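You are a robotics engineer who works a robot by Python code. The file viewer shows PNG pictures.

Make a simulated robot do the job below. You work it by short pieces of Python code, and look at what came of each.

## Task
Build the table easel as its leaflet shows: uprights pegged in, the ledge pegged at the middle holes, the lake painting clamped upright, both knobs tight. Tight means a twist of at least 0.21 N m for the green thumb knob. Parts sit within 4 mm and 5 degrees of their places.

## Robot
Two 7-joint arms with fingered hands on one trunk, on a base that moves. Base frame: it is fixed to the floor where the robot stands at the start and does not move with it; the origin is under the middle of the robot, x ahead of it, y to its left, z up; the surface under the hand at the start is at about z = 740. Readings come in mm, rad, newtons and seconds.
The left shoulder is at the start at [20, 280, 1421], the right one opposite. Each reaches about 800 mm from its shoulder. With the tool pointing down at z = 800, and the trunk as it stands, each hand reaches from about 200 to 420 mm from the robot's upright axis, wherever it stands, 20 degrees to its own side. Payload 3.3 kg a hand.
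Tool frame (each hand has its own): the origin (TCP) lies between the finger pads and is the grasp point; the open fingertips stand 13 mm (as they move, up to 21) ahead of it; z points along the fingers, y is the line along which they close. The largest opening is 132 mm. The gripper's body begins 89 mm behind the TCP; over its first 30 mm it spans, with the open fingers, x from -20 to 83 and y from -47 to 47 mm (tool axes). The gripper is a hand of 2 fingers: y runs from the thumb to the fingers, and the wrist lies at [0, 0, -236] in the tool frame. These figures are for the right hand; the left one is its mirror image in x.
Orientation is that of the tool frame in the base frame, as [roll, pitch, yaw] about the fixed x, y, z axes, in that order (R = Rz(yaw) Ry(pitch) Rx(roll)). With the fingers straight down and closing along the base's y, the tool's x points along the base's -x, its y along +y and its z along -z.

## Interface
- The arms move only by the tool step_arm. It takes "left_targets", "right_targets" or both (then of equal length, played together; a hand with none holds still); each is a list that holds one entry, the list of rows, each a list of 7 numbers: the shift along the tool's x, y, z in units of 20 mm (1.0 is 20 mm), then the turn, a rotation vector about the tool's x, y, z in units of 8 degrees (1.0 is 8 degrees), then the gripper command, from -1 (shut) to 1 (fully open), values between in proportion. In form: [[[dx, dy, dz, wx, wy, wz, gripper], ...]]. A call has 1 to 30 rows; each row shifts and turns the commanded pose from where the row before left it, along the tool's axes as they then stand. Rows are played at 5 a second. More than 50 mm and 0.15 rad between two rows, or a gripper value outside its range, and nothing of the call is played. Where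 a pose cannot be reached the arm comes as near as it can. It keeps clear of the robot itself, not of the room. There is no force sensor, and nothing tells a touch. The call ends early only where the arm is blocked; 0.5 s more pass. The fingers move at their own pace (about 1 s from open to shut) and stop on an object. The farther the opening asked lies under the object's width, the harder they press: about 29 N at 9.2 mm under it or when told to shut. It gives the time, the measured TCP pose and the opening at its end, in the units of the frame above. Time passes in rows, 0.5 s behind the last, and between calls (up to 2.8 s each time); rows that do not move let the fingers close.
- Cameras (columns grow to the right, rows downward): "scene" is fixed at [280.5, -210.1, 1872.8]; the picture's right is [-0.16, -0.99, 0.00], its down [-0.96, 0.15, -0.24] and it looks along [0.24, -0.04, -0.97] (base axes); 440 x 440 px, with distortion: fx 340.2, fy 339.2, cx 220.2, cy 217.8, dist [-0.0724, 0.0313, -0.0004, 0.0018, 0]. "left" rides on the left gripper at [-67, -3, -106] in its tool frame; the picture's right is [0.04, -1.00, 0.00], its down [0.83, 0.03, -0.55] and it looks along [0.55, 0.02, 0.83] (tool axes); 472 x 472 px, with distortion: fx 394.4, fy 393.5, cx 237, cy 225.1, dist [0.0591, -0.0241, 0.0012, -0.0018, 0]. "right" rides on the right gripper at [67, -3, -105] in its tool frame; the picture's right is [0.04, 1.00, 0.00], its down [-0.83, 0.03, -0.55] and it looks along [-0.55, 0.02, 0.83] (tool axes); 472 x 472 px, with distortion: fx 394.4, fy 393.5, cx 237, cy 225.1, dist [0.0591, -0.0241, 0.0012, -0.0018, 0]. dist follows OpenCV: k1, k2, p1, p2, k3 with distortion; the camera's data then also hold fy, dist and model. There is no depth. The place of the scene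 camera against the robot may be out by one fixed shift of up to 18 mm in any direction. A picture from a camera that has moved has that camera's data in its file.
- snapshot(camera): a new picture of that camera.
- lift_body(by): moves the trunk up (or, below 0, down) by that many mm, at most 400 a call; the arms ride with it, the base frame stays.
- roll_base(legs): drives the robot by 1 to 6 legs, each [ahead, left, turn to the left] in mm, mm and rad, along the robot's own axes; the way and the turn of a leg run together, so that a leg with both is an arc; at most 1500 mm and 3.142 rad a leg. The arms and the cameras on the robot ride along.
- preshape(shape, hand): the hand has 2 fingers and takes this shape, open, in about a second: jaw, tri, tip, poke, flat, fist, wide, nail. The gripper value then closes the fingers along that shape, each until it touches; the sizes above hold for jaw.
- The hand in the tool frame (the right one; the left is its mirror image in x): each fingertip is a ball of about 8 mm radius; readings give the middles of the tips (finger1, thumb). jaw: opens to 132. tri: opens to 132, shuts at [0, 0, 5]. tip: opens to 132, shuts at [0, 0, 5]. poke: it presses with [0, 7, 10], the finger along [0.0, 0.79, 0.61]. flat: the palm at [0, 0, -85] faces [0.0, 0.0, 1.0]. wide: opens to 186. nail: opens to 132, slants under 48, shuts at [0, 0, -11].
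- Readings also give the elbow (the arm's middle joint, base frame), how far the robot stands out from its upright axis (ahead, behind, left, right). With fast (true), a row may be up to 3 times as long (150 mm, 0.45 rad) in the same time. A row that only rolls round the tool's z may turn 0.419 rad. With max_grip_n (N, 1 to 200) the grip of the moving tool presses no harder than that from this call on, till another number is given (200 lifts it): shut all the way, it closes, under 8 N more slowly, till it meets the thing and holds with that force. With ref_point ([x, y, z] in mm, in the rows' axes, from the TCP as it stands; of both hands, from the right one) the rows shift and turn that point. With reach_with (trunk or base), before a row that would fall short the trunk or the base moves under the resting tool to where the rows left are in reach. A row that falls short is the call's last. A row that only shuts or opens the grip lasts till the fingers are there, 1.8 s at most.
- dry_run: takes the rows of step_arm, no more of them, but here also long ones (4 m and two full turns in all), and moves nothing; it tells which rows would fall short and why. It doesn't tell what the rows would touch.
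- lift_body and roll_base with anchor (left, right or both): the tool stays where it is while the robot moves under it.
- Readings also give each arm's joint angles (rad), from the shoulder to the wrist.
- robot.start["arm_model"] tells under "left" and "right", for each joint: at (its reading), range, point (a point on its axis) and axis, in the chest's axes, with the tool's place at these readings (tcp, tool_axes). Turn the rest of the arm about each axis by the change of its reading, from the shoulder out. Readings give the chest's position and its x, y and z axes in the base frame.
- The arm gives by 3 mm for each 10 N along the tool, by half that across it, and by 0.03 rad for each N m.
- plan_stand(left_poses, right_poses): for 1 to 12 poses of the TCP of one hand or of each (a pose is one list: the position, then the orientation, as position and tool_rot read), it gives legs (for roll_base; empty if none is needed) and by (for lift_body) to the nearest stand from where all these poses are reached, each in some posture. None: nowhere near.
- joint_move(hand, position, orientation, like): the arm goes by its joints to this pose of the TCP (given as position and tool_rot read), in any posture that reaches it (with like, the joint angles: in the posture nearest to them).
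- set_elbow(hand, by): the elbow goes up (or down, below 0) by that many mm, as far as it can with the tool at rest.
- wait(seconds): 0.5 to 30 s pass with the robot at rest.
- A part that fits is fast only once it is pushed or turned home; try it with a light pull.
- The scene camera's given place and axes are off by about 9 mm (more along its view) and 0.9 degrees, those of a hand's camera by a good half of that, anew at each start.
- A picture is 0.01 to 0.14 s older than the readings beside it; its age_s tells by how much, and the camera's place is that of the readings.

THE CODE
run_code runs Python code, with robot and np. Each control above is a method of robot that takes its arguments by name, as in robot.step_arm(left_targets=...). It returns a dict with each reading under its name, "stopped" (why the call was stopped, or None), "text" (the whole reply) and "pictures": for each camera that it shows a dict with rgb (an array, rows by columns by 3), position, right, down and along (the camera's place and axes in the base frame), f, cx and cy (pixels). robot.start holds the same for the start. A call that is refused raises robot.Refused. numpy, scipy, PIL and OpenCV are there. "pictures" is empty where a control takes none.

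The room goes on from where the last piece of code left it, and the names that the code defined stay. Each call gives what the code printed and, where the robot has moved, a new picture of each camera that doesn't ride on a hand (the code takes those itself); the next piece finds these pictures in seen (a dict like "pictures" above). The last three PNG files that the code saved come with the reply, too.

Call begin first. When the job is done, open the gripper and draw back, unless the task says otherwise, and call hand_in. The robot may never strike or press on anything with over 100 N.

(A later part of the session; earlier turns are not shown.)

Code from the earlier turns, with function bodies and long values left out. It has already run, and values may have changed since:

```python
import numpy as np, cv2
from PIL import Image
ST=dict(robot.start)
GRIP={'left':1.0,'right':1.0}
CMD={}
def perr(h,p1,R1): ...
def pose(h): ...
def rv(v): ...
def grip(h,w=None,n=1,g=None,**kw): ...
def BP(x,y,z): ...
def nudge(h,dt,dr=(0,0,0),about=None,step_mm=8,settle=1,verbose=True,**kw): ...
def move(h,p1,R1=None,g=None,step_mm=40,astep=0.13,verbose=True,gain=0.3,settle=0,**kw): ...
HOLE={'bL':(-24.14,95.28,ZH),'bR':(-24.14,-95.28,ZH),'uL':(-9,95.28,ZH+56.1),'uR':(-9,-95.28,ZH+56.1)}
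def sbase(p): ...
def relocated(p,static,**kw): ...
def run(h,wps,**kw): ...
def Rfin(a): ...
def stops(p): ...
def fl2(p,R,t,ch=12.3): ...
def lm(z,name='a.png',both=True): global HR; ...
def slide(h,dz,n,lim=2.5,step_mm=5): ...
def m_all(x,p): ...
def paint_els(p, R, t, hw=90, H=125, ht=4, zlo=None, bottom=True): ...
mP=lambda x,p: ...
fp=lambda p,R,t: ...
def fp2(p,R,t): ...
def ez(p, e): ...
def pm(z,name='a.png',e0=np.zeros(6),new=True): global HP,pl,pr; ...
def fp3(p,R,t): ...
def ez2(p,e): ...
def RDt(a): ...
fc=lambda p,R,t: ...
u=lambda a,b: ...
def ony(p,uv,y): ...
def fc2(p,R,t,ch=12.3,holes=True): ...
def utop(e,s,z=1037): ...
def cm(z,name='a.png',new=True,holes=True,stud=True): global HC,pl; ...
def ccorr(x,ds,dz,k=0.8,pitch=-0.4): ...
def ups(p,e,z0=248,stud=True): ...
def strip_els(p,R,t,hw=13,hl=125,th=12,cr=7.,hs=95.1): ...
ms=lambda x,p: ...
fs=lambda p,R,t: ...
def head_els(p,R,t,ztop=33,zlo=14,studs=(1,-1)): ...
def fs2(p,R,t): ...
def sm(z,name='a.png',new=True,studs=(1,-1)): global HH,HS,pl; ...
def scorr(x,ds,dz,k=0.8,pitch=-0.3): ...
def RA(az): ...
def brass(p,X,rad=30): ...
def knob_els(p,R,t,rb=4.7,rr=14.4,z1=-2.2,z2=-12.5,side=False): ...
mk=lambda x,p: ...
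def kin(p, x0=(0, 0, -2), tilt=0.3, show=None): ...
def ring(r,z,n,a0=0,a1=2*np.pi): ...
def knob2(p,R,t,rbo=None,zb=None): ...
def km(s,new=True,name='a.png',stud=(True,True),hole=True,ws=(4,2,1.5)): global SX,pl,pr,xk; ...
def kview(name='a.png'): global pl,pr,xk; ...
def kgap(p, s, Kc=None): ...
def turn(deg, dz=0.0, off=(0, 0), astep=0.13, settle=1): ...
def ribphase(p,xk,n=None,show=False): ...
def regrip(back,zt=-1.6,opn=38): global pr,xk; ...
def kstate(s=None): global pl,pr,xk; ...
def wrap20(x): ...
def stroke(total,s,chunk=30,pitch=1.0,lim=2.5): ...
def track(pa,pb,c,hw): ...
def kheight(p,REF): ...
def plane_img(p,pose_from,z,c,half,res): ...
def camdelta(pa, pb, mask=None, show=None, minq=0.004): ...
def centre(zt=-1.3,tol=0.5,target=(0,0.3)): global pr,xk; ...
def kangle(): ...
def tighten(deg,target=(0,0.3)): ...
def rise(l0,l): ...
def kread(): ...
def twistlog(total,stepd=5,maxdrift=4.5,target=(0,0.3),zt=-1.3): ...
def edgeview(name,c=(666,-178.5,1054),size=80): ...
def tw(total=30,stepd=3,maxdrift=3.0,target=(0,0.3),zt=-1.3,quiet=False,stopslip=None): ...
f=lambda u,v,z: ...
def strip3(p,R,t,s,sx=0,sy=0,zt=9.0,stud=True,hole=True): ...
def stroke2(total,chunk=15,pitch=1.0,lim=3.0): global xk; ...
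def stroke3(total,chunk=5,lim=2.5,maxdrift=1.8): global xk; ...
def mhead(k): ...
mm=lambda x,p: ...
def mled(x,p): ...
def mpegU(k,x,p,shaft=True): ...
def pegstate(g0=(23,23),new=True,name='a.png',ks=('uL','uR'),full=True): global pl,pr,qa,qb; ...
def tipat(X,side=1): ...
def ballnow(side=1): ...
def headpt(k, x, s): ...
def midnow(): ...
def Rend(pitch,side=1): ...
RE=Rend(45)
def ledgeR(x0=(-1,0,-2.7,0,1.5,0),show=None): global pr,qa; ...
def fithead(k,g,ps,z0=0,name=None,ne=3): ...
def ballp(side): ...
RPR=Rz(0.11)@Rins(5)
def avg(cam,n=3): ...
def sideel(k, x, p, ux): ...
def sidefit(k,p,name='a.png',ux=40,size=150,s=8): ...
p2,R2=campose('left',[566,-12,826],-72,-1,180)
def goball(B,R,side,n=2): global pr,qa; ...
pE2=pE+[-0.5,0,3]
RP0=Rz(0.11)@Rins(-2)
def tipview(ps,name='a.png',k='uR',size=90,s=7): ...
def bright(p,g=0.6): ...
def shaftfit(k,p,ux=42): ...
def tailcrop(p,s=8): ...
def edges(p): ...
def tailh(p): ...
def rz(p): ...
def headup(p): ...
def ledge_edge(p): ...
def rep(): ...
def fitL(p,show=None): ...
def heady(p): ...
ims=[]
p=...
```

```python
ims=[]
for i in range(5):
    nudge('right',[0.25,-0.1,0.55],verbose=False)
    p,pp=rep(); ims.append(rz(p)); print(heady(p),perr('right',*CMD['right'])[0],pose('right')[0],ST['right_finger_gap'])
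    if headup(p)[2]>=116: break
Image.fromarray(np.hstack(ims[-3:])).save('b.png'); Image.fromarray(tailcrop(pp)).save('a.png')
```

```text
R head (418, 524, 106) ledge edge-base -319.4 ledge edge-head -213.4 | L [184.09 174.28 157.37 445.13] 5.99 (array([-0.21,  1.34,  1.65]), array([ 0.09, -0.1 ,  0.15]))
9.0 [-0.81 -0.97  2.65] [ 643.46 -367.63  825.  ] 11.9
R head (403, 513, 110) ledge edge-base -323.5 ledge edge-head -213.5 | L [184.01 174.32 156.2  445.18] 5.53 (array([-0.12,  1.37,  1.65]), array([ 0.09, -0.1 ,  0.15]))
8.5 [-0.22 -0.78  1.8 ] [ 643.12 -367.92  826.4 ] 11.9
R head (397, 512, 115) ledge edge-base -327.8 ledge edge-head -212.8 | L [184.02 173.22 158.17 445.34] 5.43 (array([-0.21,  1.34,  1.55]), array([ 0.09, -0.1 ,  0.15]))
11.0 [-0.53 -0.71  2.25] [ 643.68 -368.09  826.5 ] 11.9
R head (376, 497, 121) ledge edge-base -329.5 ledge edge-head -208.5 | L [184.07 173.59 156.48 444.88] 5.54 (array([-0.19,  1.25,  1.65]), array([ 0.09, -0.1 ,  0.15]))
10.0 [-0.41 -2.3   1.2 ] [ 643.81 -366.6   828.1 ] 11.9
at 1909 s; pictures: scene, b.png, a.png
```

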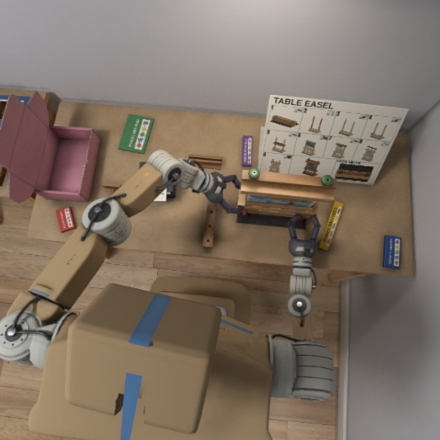

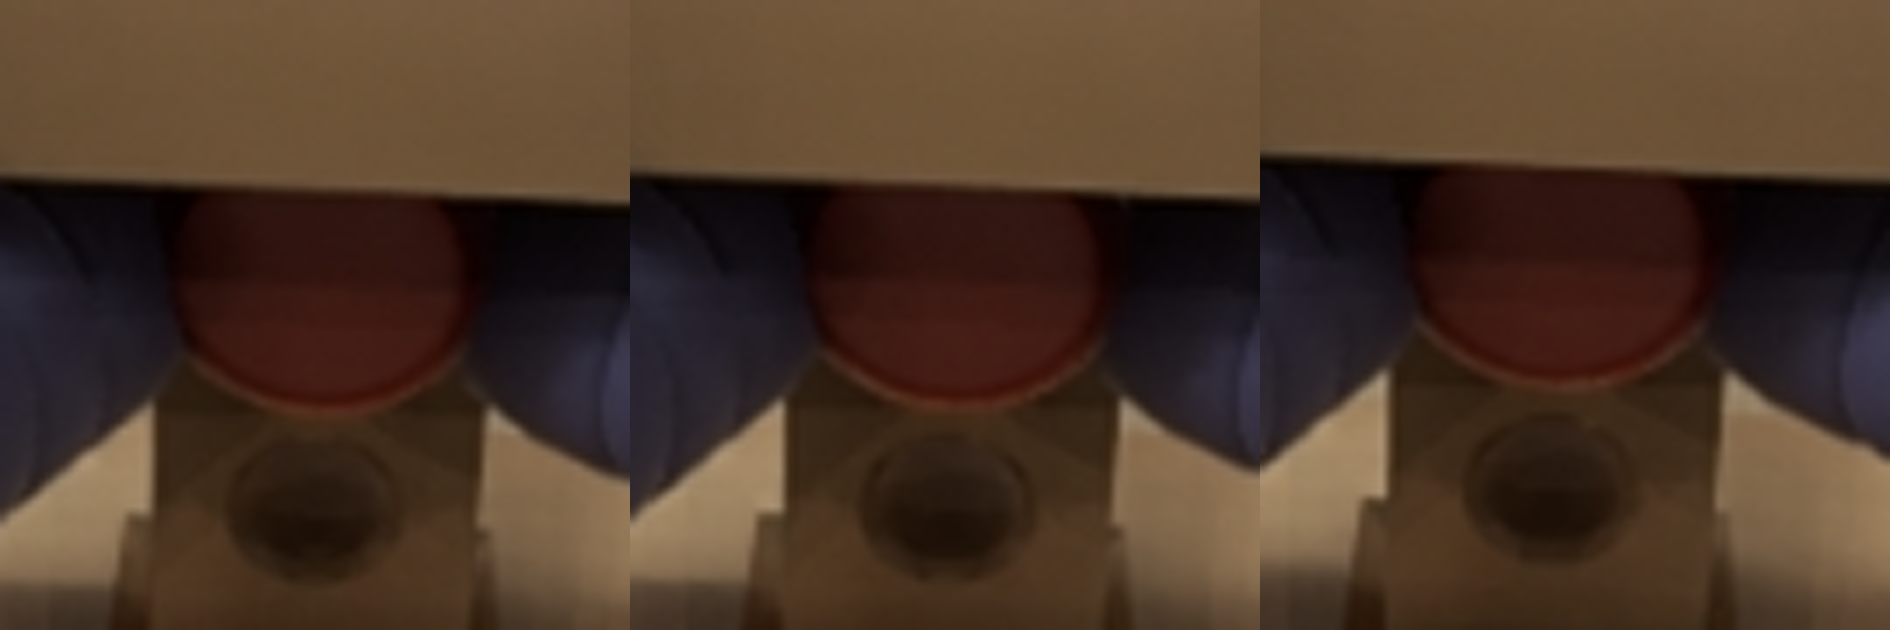

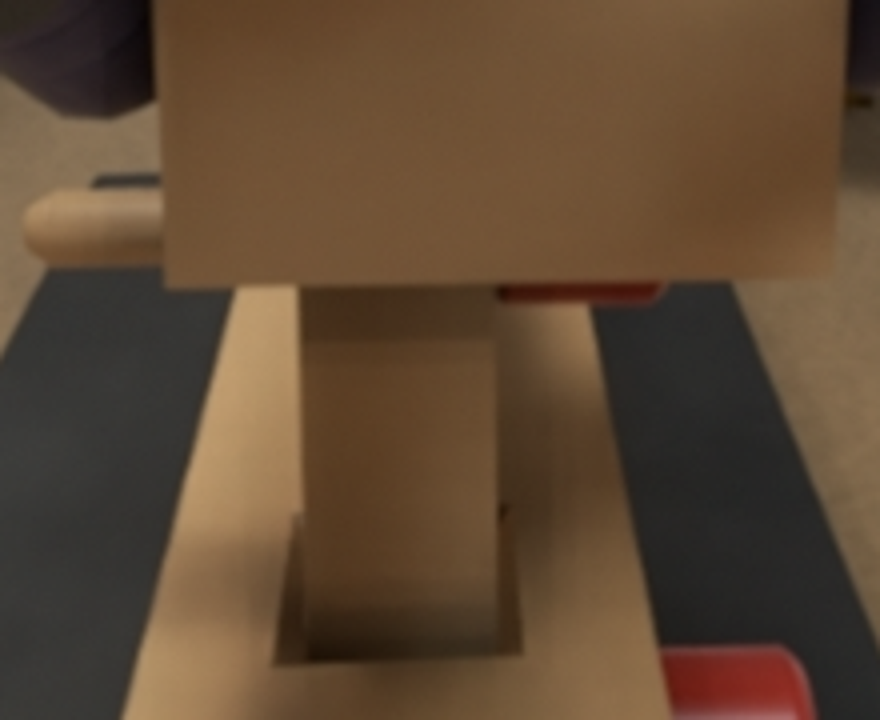

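```python
nudge('left',[-0.6,0,0],dr=(0,0,-0.5),verbose=False); p,pp=rep(); ims=[rz(p)]
nudge('right',[-0.7,0.3,-0.3],verbose=False); p,pp=rep(); ims.append(rz(p)); print(heady(p))
grip('right',29,n=2); p,pp=rep(); ims.append(rz(p)); print(heady(p))
nudge('right',[0,0,-2.5],verbose=False); p,pp=rep()
Image.fromarray(np.hstack(ims[-3:])).save('b.png'); Image.fromarray(tailcrop(pp)).save('a.png')
```

```text
R head (374, 494, 120) ledge edge-base -330.8 ledge edge-head -210.8 | L [183.78 172.46 156.94 445.37] 5.5 (array([-0.69,  1.27,  1.45]), array([ 0.09, -0.11, -0.35]))
R head (372, 492, 120) ledge edge-base -331.0 ledge edge-head -211.0 | L [183.77 173.85 156.95 445.36] 5.49 (array([-0.69,  1.27,  1.45]), array([ 0.09, -0.11, -0.35]))
8.5
right gap 28.8 [[-0.6, 19.1, 3.1], [-0.2, -20.9, 3.5]] pos [ 642.94 -367.25  827.6 ]
R head (445, 522, 77) ledge edge-base -289.6 ledge edge-head -212.6 | L [183.31 172.86 155.6  445.45] 5.22 (array([-0.35,  1.15,  1.25]), array([ 0.09, -0.11, -0.35]))
7.0
R head (430, 519, 89) ledge edge-base -308.9 ledge edge-head -219.9 | L [183.3  173.36 157.33 445.47] 5.17 (array([-0.33,  1.06,  1.25]), array([ 0.09, -0.11, -0.35]))
at 1912 s; pictures: scene, b.png, a.png
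```

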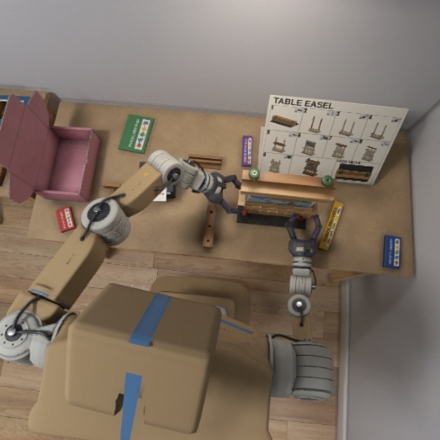

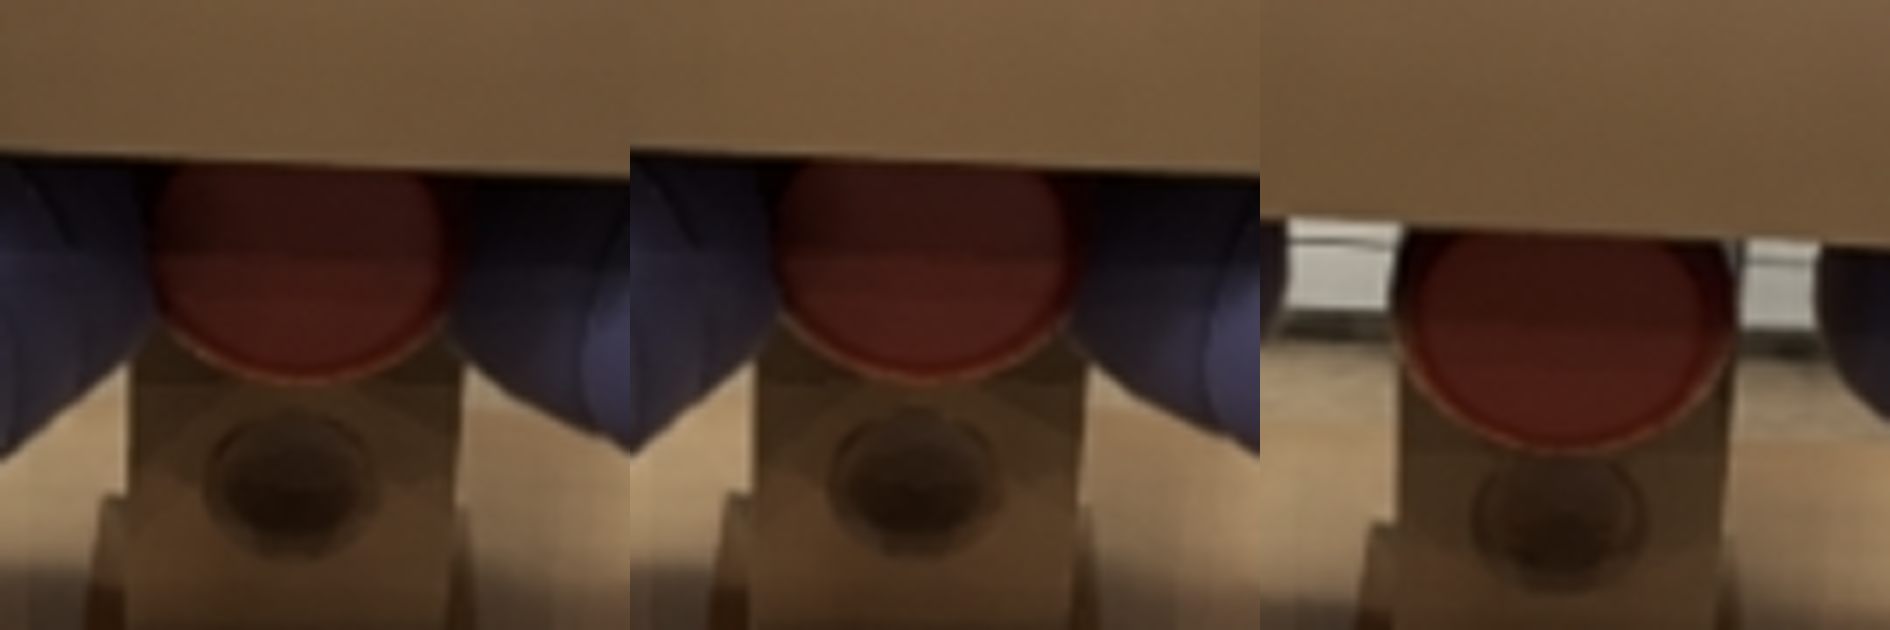

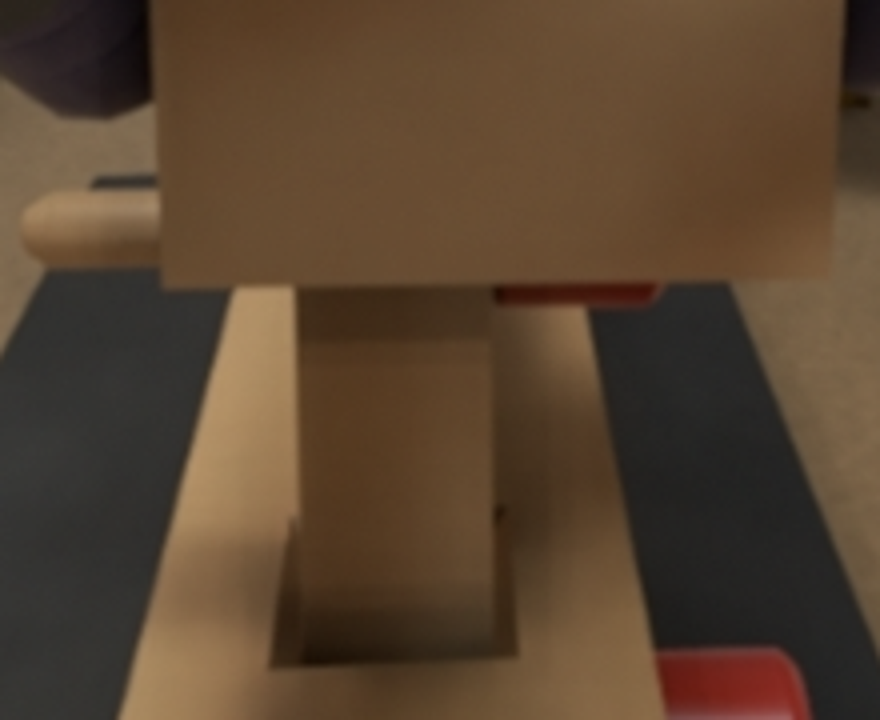

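```python
nudge('right',[-30,0,0],step_mm=8)
grip('right',g=-1,n=4,max_grip_n=15)
move('right',np.array([612,-360.8,828.2]),RPR,step_mm=8,settle=1,gain=0)
move('right',np.array([626,-360.8,828.4]),RPR,step_mm=5,settle=1,gain=0)
pr=avg('right',2); qa=relocated(pr,sbase); print(qa['position']-pr['position'],midnow(),ballp(1),ballp(-1),BP(-25,HOLE['uR'][1],829.5))
Image.fromarray(pr['rgb']).resize((944,944),Image.LANCZOS).save('b.png')
pp=avg('left',2); print(edges(pp),tailh(pp))
```

```text
right at [ 613.28 -367.33  825.  ] err [-0.58 -1.27  1.5 ] [ 0.14 -0.13 -0.04] gap 29.2 elb [ 127. -374.  923.] t 1913.0
right gap 0.2 [[0.0, 5.8, 4.5], [0.2, -4.3, 4.2]] pos [ 613.45 -367.18  825.1 ]
right at [ 612.91 -359.67  827.8 ] err [-0.91 -1.13  0.4 ] [ 0.08 -0.03  0.18] gap 0.2 elb [ 114. -383.  929.] t 1915.5
right at [ 626.39 -361.38  829.2 ] err [-0.39  0.58 -0.8 ] [0.04 0.03 0.12] gap 0.2 elb [ 131. -383.  927.] t 1916.5
[ 1.37  0.4  -0.12] [ 632.15 -360.99  828.7 ] [ 632.74 -367.99  828.65] [ 632.75 -353.99  828.64] [ 646.01 -367.75  829.5 ]
[183.   169.83 156.19 445.08] 5.41
at 1917 s; pictures: scene, b.png
```

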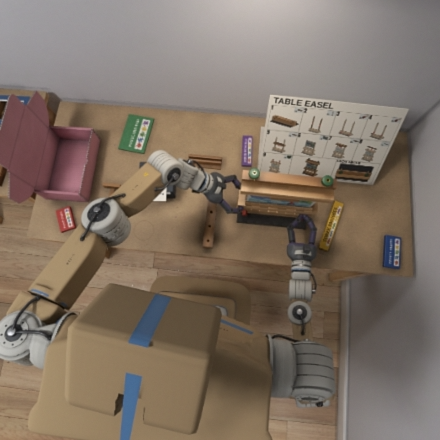

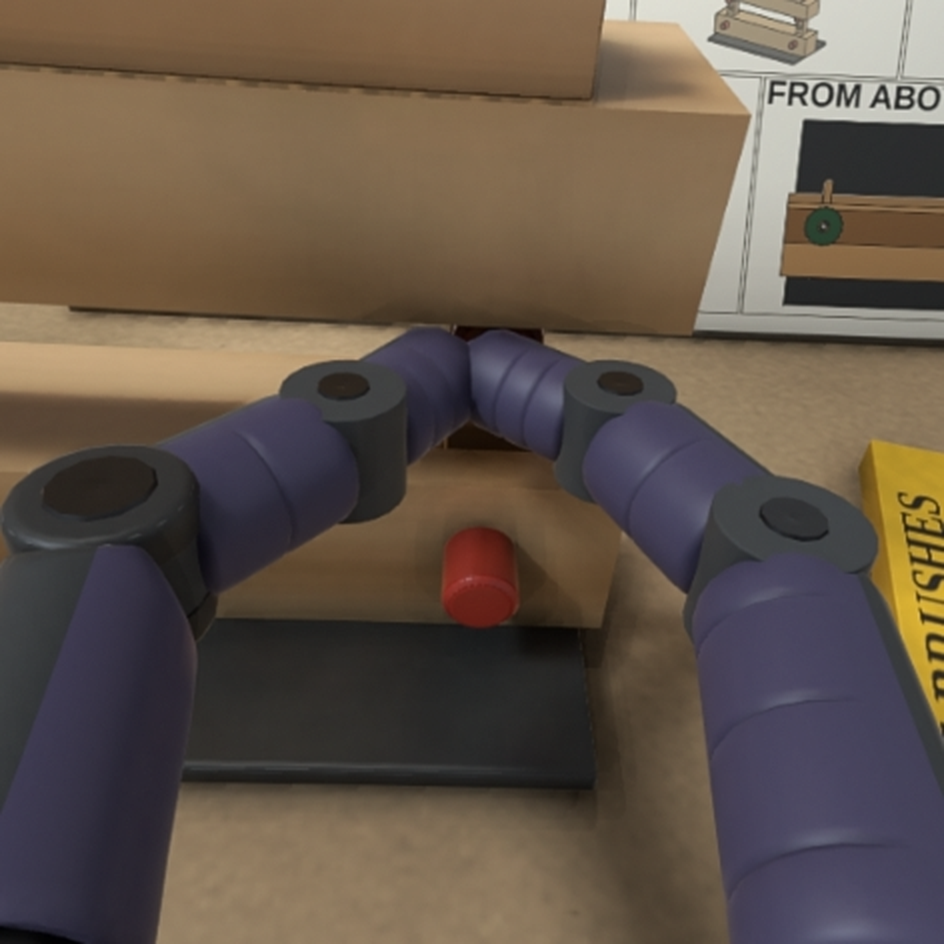

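```python
for d in ([1.5,0,-0.3],[1.5,0,0],[1.2,0,0.2],[1.0,0,0.4],[0.8,0,0.4]):
    nudge('right',d,step_mm=3,verbose=False); pp=avg('left',2); print(pose('right')[0],perr('right',*CMD['right'])[0],edges(pp),tailh(pp))
pr=avg('right',2); Image.fromarray(pr['rgb']).resize((944,944),Image.LANCZOS).save('b.png')
for d in ([-1.2,0,0.2],[-1.2,0,0],[-1.2,0,-0.2],[-1.5,0,-0.6],[-3,0,-1],[-18,0,-0.5]):
    nudge('right',d,step_mm=6,verbose=False); pp=avg('left',2); print(pose('right')[0],perr('right',*CMD['right'])[0],edges(pp),tailh(pp))
Image.fromarray(tailcrop(pp)).save('a.png')
```

```text
[ 628.48 -361.45  827.6 ] [-0.98  0.65  0.5 ] [183.   173.   155.73 445.05] 5.38
[ 628.6  -361.52  827.5 ] [0.4  0.72 0.6 ] [182.98 168.84 155.94 445.01] 5.36
[ 629.21 -361.88  828.8 ] [ 0.99  1.08 -0.5 ] [182.88 170.25 156.9  444.97] 5.2
[ 629.53 -361.9   828.9 ] [ 1.67  1.1  -0.2 ] [182.72    nan 156.56 444.94] 5.1
[ 629.6  -359.81  829.8 ] [ 2.4  -0.99 -0.7 ] [182.65 172.   156.44 444.92] 5.11
[ 629.5  -359.83  829.7 ] [ 1.3  -0.97 -0.4 ] [182.65    nan 155.62 444.93] 5.14
[ 629.28 -359.79  829.7 ] [ 0.32 -1.01 -0.4 ] [182.8  169.72 155.64 444.88] 5.2
[ 628.33 -360.87  828.8 ] [0.07 0.07 0.3 ] [182.8  170.5  157.05 444.88] 5.18
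[ 628.01 -360.85  828.5 ] [-1.11  0.05  0.  ] [182.77 169.45 156.7  444.8 ] 5.4
[ 623.65 -359.62  828.  ] [ 0.25 -1.18 -0.5 ] [182.71 169.25 156.36 444.82] 5.41
[ 607.97 -360.15  825.4 ] [-2.07 -0.65  1.6 ] [182.73 169.75 155.9  444.77] 5.22
at 1924 s; pictures: scene, b.png, a.png
```

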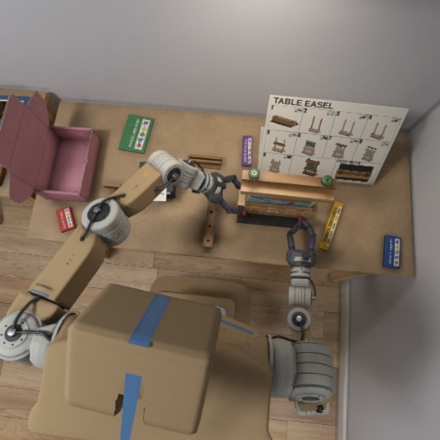

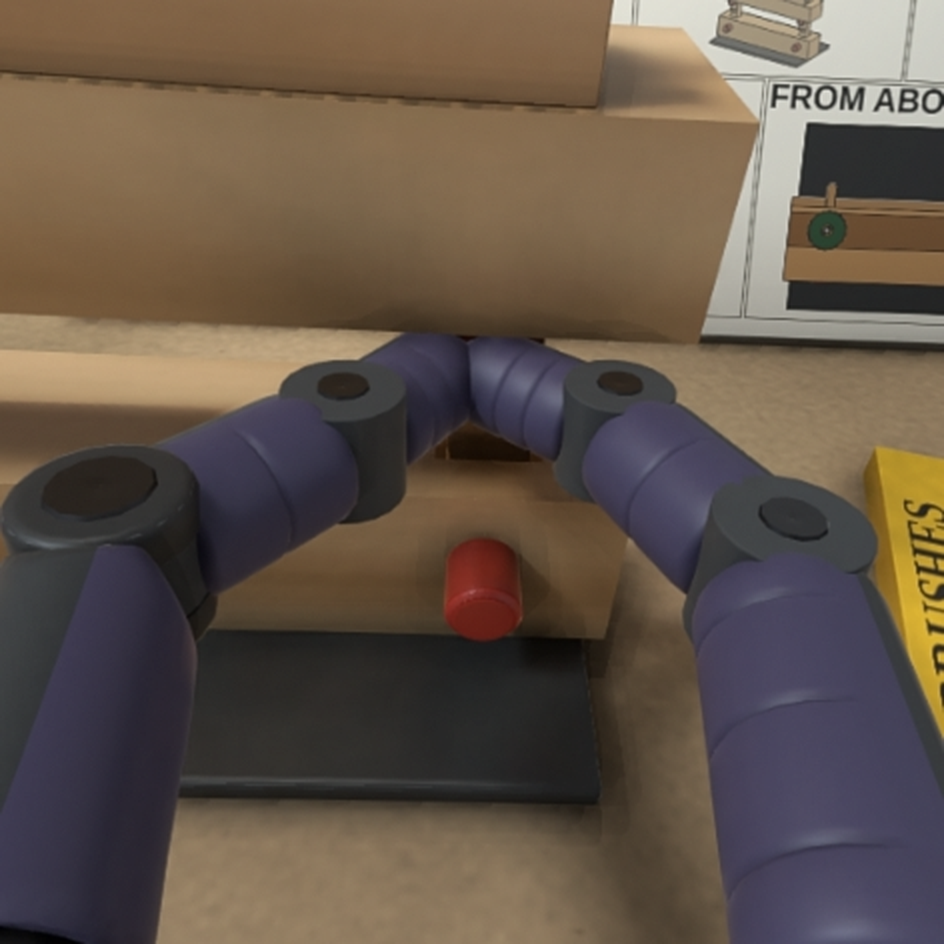

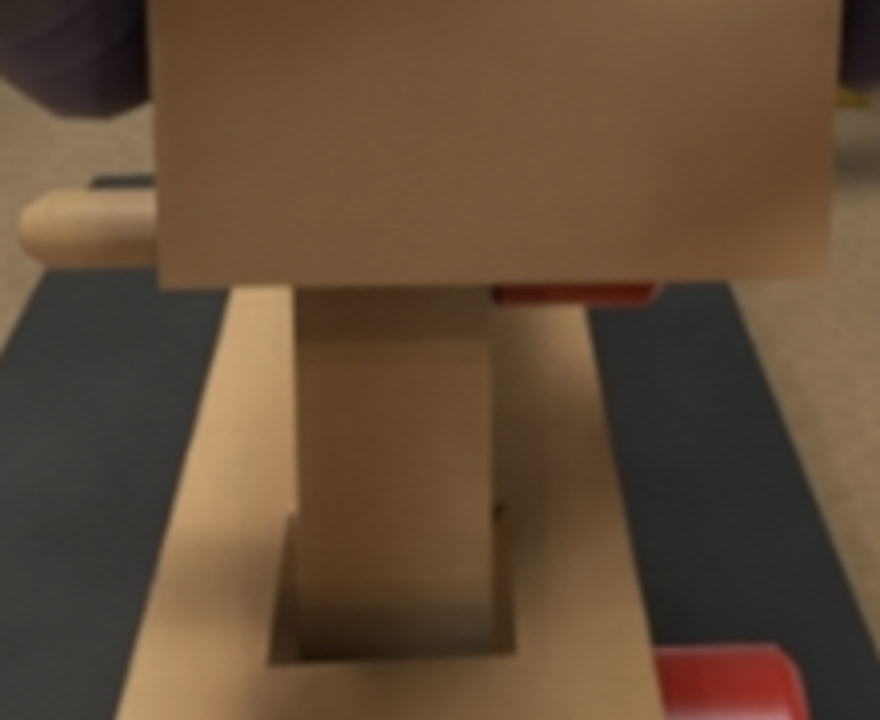

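```python
for i in range(8):
    nudge('left',[0,-0.15,-0.6],verbose=False); pp=avg('left',2); e=edges(pp); print(pose('left')[0],perr('left',*CMD['left'])[0],e,tailh(pp))
    if e[3]<440.9: break
Image.fromarray(tailcrop(pp)).save('a.png')
```

```text
[ 658.51 -155.65  860.6 ] [0.09 0.5  0.35] [182.71 171.6  155.86 444.87] 5.21
[ 658.8  -155.57  860.3 ] [-0.2   0.27  0.05] [183.32 172.73 156.36 444.04] 5.74
[ 658.84 -155.36  859.2 ] [-0.24 -0.09  0.55] [183.37 173.   156.44 442.71] 8.07
[ 658.87 -155.45  859.2 ] [-0.27 -0.15 -0.05] [183.43 173.   156.15 442.71] 8.1
[ 659.21 -155.57  859.  ] [-0.61 -0.18 -0.45] [183.93 173.46 155.73 442.82] 8.76
[ 658.94 -155.33  858.9 ] [-0.34 -0.57 -0.95] [183.27 173.2  155.98 441.94] 10.22
[ 658.94 -155.33  858.9 ] [-0.34 -0.72 -1.55] [183.36 173.88 157.14 442.  ] 10.23
[ 659.21 -155.57  858.7 ] [-0.61 -0.63 -1.95] [183.82 173.38 156.6  441.99] 10.72
at 1928 s; pictures: scene, a.png
```

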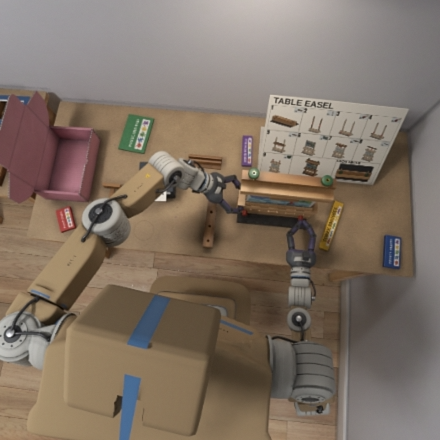

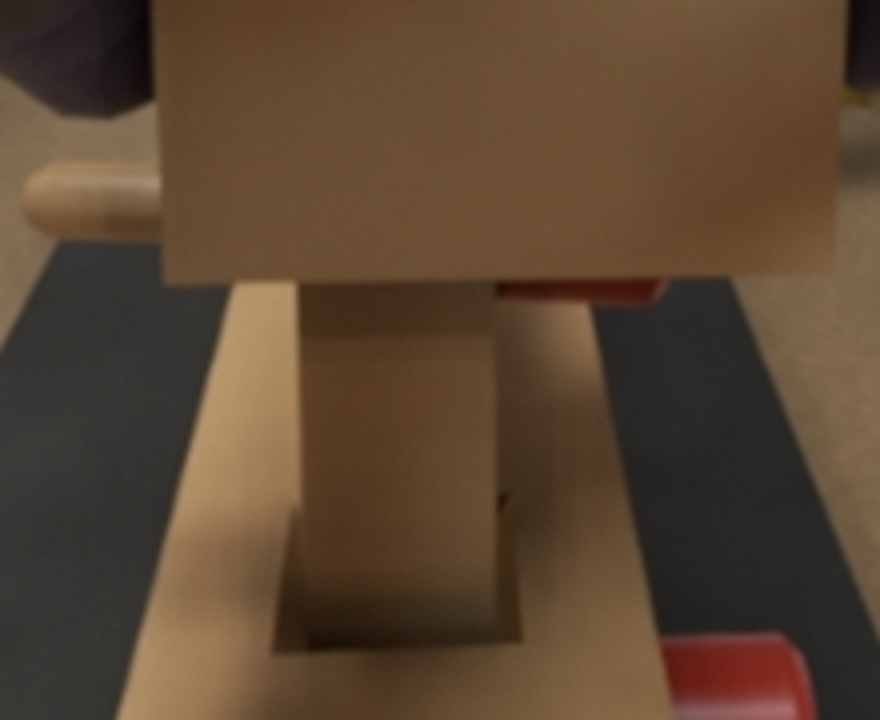

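```python
nudge('left',[0,0.4,1.4],verbose=False); pp=avg('left',2); print(perr('left',*CMD['left']),edges(pp),tailh(pp))
grip('left',g=-1,n=2,max_grip_n=4); pp=avg('left',2); print(edges(pp),tailh(pp))
grip('left',76,n=3); pp=avg('left',2); print(edges(pp),tailh(pp))
run('left',[(pE2-RE[:,2]*45+[-1.2,0,0],RE),(np.array([630,-100,885.]),RE),(p2-40*R2[:,2],R2)])
grip('left',g=1,n=2)
run('left',[(p2,R2)],step_mm=15)
pl=avg('left',4)
fitL(pl,'a.png'); sidefit('uR',pl,'b.png',ux=42); shaftfit('uL',pl); shaftfit('uR',pl)
```

```text
(array([-0.37, -0.37, -0.55]), array([ 0.21, -0.02, -0.31])) [183.56 173.6  156.54 441.77] 10.96
left gap 46.2 [[-0.1, 31.3, 5.6], [-0.5, -32.8, 4.9]] pos [ 658.86 -156.59  858.8 ]
[182.77 172.   156.32 440.99] 11.98
left gap 76.9 [[0.2, 45.2, 4.8], [-0.4, -46.6, 5.8]] pos [ 658.59 -156.35  858.3 ]
[181.92 168.94 154.79 439.02] 11.53
left at [593.61 -98.33 844.5 ] err [ 0.4  -1.72 -0.69] [-0.16  0.11  0.11] gap 77.0 elb [ 423.  320. 1000.] t 1934.5
[0.806, 0.311, -1.157, 1.621, -0.656, -0.361, -0.627]
left gap 130.5 [[-0.2, 74.1, 5.1], [0.2, -74.0, 3.9]] pos [593.29 -97.89 844.2 ]
left at [ 602.75 -132.11  821.4 ] err [ 1.45  0.74 -0.27] [-0.01  0.06  0.31] gap 130.2 elb [ 423.  284. 1000.] t 1936.7
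[0.806, 0.19, -1.197, 1.435, -0.586, -0.323, -0.714]
uL dx -0.45 lean -0.82 | gap 0.06 dz -0.79 tilt -4.84
uR cam shift [1.24 1.79 0.47] upright dx -1.09 lean -1.07 | gap 0.25 dz -0.25 tilt -4.59 yaw -1.20
uL upright dx -0.43 lean -0.66 | gap -1.15 dz -0.80 tilt -4.82
uR upright dx -1.16 lean -1.33 | gap 0.96 dz -0.40 tilt -4.81
at 1937 s; pictures: scene, a.png, b.png
```

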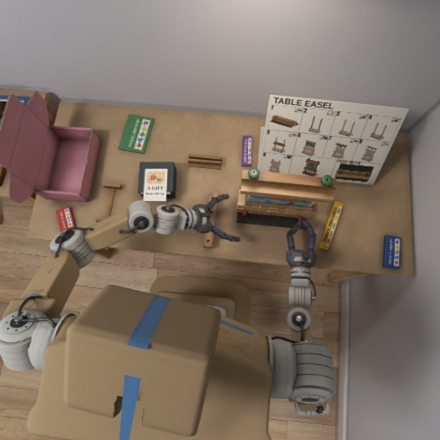

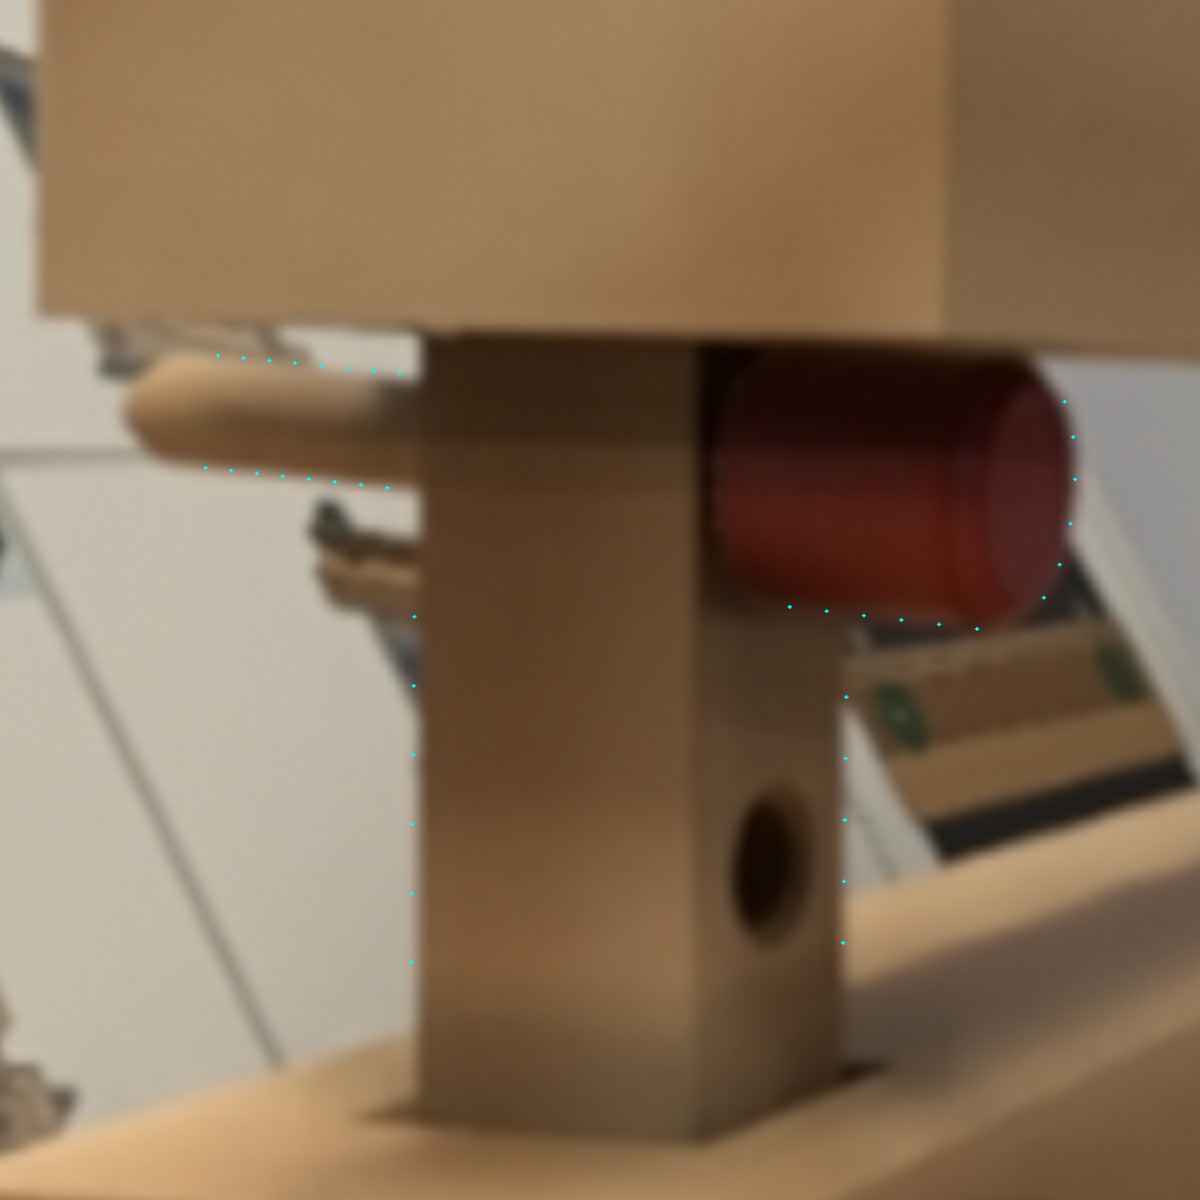

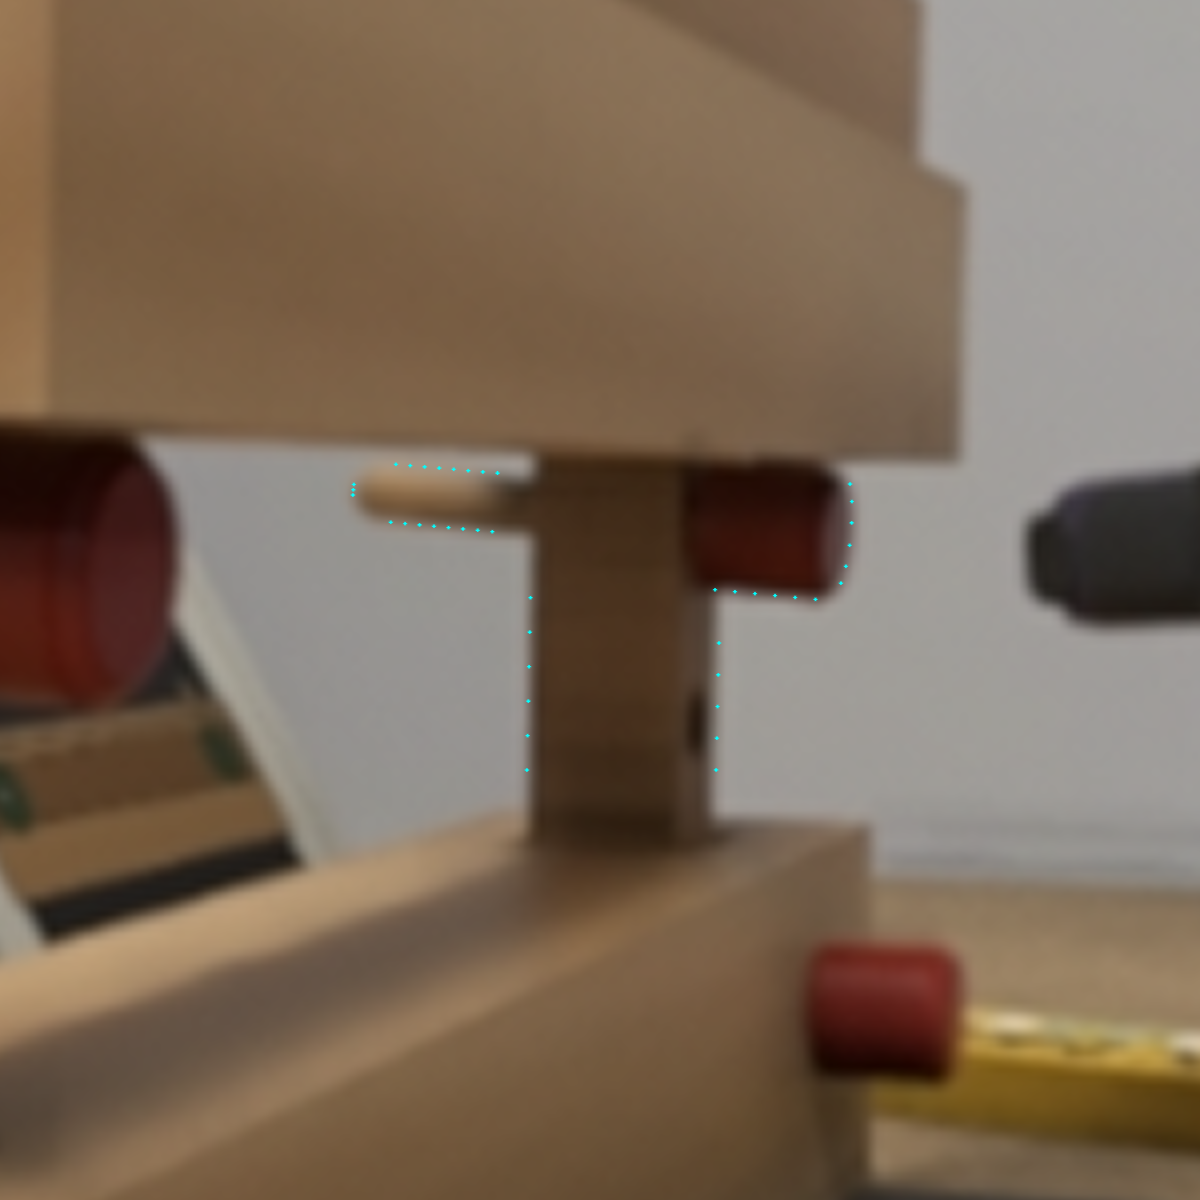

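```python
run('right',[(np.array([596,-366,826.]),RP0)],step_mm=10)
grip('right',29,n=3)
move('right',np.array([620,-366.4,824.8]),RP0,step_mm=8,settle=1,gain=0)
move('right',np.array([632,-366.4,824.8]),RP0,step_mm=6,settle=1,gain=0)
move('right',np.array([642.2,-366.4,824.8]),RP0,step_mm=4,settle=1,gain=0)
def rep2(k='uR'):
    global pl,p
    pl=avg('left',3); p=avg('right',2)
    import io,contextlib
    with contextlib.redirect_stdout(io.StringIO()):
        r=shaftfit('uR',pl); l=fitL(pl) if k=='uR' else shaftfit('uL',pl)
    try: hy=heady(p) if k=='uR' else None
    except Exception: hy=None
    print('R dx %.2f gap %.2f tilt %.2f | L dx %.2f gap %.2f tilt %.2f | heady'%(r[0],r[2],r[4],l[0],l[2],l[4]),hy,'lag',perr('right',*CMD['right'])[0],'gap',ST['right_finger_gap'])
    return r,l
rep2(); ims=[rz(p)]
grip('right',21,n=1,max_grip_n=8); rep2(); ims.append(rz(p))
Image.fromarray(np.hstack(ims)).save('b.png'); tipview([pl],'a.png',size=110,s=8)
```

```text
right at [ 596.35 -367.46  826.9 ] err [-0.35  1.46 -0.9 ] [-0.19 -0.19  0.01] gap 0.2 elb [ 112. -378.  929.] t 1937.5
[-0.436, 0.258, -0.08, 1.724, 0.204, 0.328, 1.831]
right gap 29.7 [[0.0, 22.7, 4.3], [-0.2, -22.8, 4.4]] pos [ 596.42 -367.33  826.8 ]
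right at [ 620.98 -364.77  823.8 ] err [-0.98 -1.63  1.  ] [-0.22 -0.13  0.01] gap 29.7 elb [ 134. -375.  922.] t 1939.8
right at [ 631.68 -364.54  825.2 ] err [ 0.32 -1.86 -0.4 ] [-0.2  -0.19 -0.05] gap 29.7 elb [ 145. -372.  917.] t 1940.6
right at [ 643.96 -365.63  824.6 ] err [-1.76 -0.77  0.2 ] [-0.2  -0.25 -0.05] gap 29.7 elb [ 155. -371.  918.] t 1941.5
R dx -1.21 gap 0.88 tilt -4.66 | L dx -0.50 gap 0.03 tilt -4.84 | heady 3.5 lag [-1.76 -0.77  0.2 ] gap 29.7
right gap 19.0 [[-0.2, 19.1, 4.0], [-0.3, -19.0, 5.6]] pos [ 643.77 -365.68  824.6 ]
R dx -1.23 gap 0.99 tilt -4.73 | L dx -0.55 gap 0.05 tilt -5.70 | heady 2.0 lag [-1.57 -0.72  0.2 ] gap 19.0
at 1943 s; pictures: scene, b.png, a.png
```

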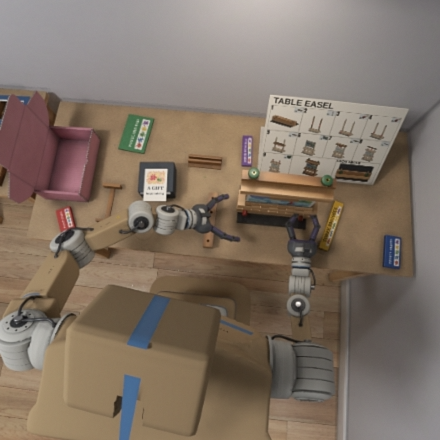

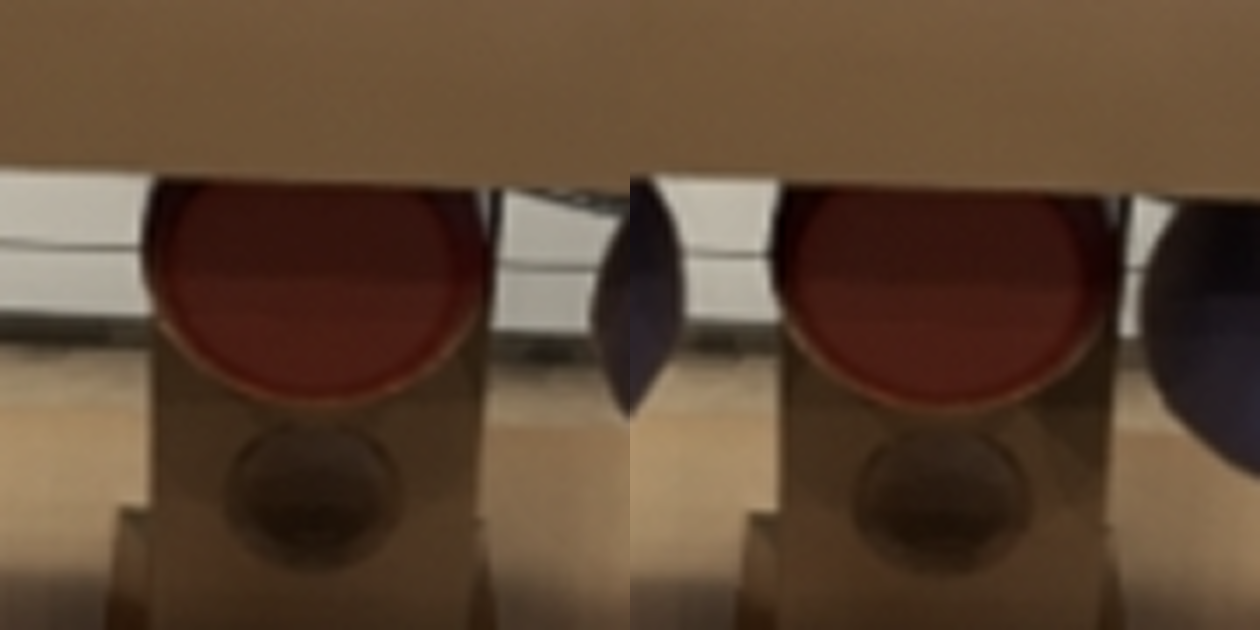

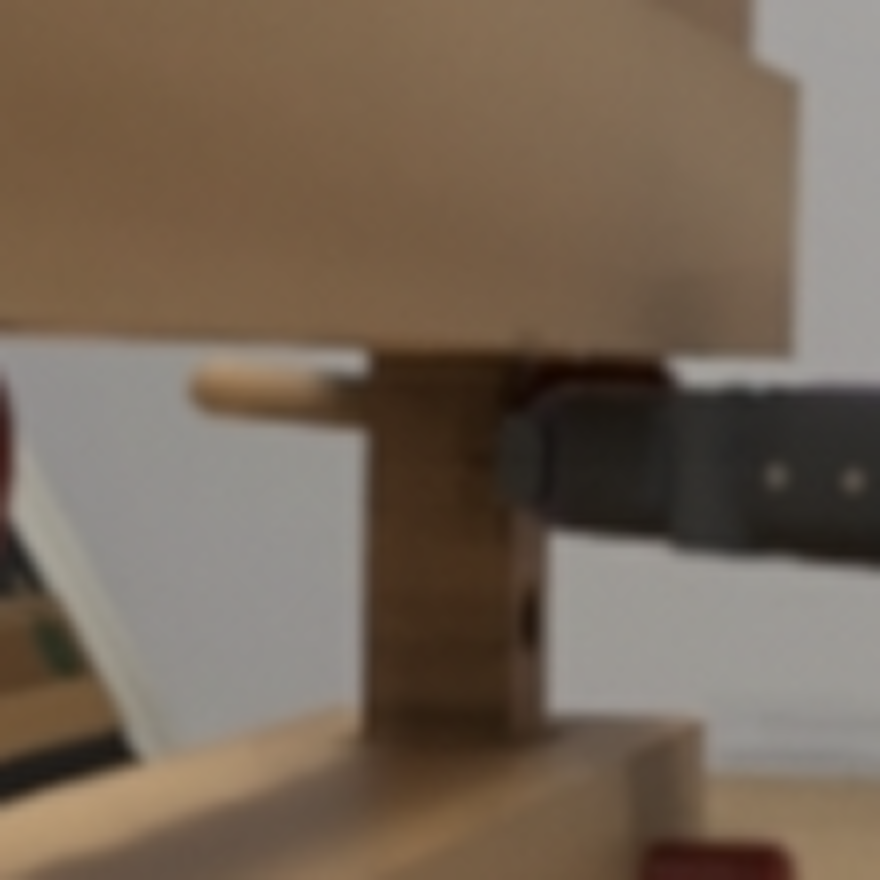

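```python
for i in range(4):
    pl=avg('left',3); fitL(pl,'a.png' if i==0 else None); shaftfit('uL',pl); shaftfit('uR',pl)
```

```text
uL dx -0.53 lean -0.97 | gap 0.08 dz -0.88 tilt -5.68
uL upright dx -0.50 lean -0.75 | gap -1.05 dz -0.78 tilt -5.45
uR upright dx -1.20 lean -1.36 | gap 0.99 dz -0.40 tilt -4.68
uL dx -0.53 lean -0.97 | gap 0.07 dz -0.88 tilt -5.68
uL upright dx -0.50 lean -0.74 | gap -1.05 dz -0.78 tilt -5.44
uR upright dx -1.20 lean -1.37 | gap 0.99 dz -0.40 tilt -4.71
uL dx -0.54 lean -0.99 | gap 0.06 dz -0.88 tilt -5.70
uL upright dx -0.50 lean -0.73 | gap -1.05 dz -0.78 tilt -5.45
uR upright dx -1.21 lean -1.36 | gap 0.98 dz -0.40 tilt -4.70
uL dx -0.51 lean -0.93 | gap 0.09 dz -0.89 tilt -5.67
uL upright dx -0.50 lean -0.75 | gap -1.06 dz -0.78 tilt -5.42
uR upright dx -1.20 lean -1.37 | gap 0.96 dz -0.40 tilt -4.68
at 1943 s; pictures: a.png
```

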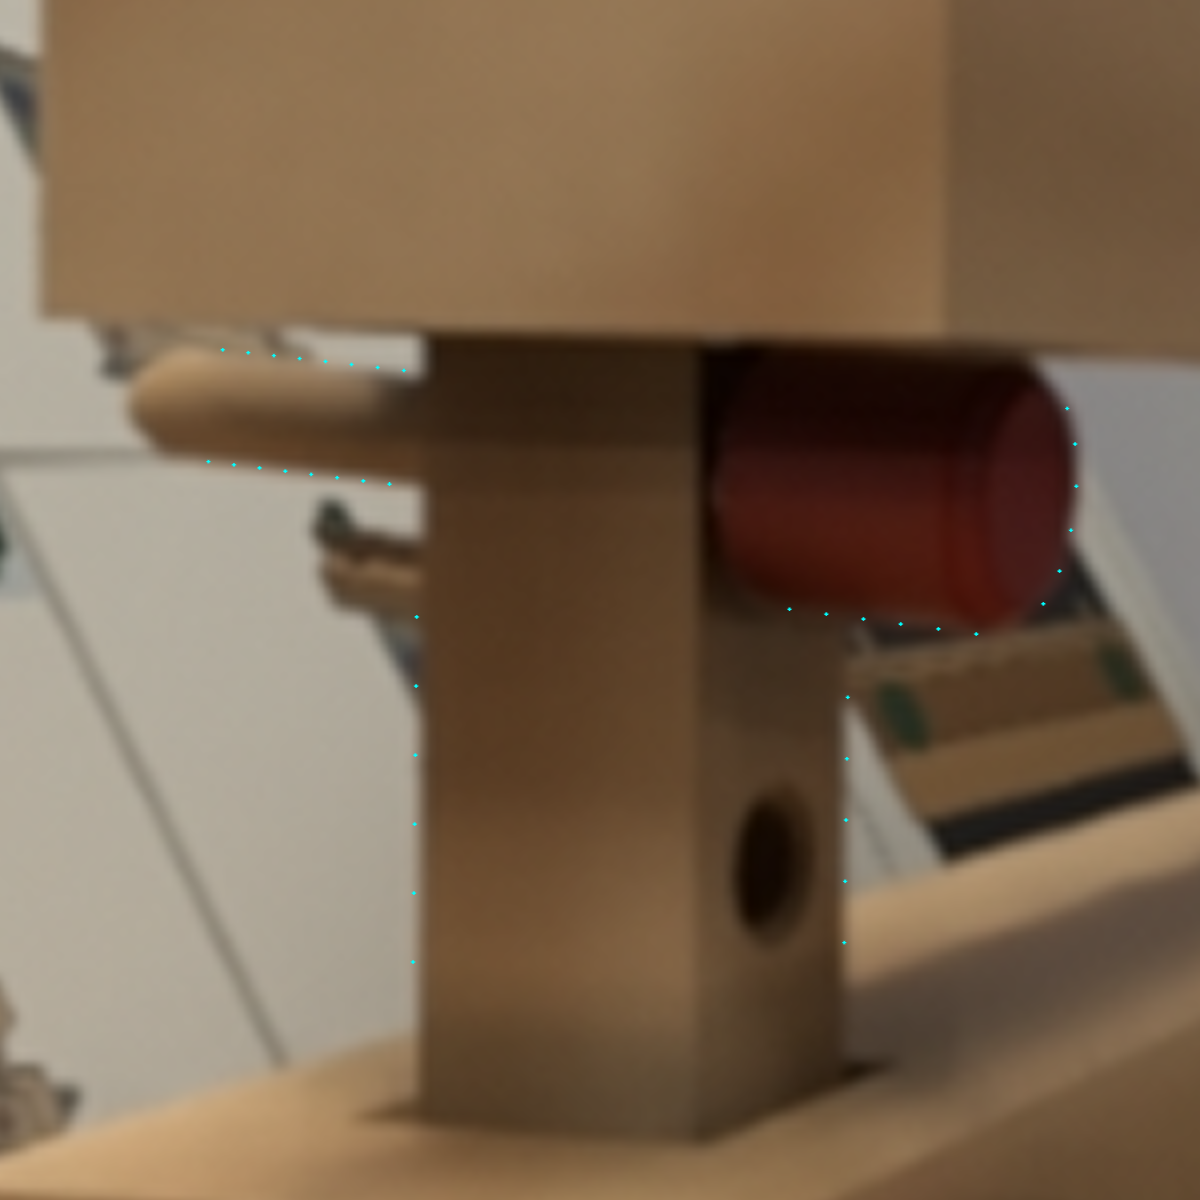

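```python
nudge('right',[0,-0.9,0],verbose=False)
grip('right',g=-1,n=4,max_grip_n=8); r,l=rep2()
for i in range(8):
    nudge('right',[-0.1,0,0.45],verbose=False); r,l=rep2()
    if r[4]>-2.9: break
Image.fromarray(rz(p)).save('b.png'); tipview([pl],'a.png',size=110,s=8)
```

```text
right gap 10.7 [[0.6, 14.9, 5.4], [-0.2, -13.2, 4.3]] pos [ 642.36 -366.99  823.6 ]
R dx -1.17 gap 0.48 tilt -3.86 | L dx -0.48 gap 0.16 tilt -5.11 | heady 7.0 lag [-0.16 -0.31  1.2 ] gap 10.7
R dx -1.23 gap 0.60 tilt -3.96 | L dx -0.55 gap 0.08 tilt -5.11 | heady 5.5 lag [-0.23 -0.41  1.65] gap 10.6
R dx -1.25 gap 0.75 tilt -3.37 | L dx -0.55 gap 0.11 tilt -5.10 | heady 6.5 lag [-0.21 -0.48  2.  ] gap 10.6
R dx -1.34 gap 0.59 tilt -1.49 | L dx -0.59 gap 0.10 tilt -5.02 | heady 6.0 lag [-0.14 -0.33  1.95] gap 10.5
at 1947 s; pictures: scene, b.png, a.png
```

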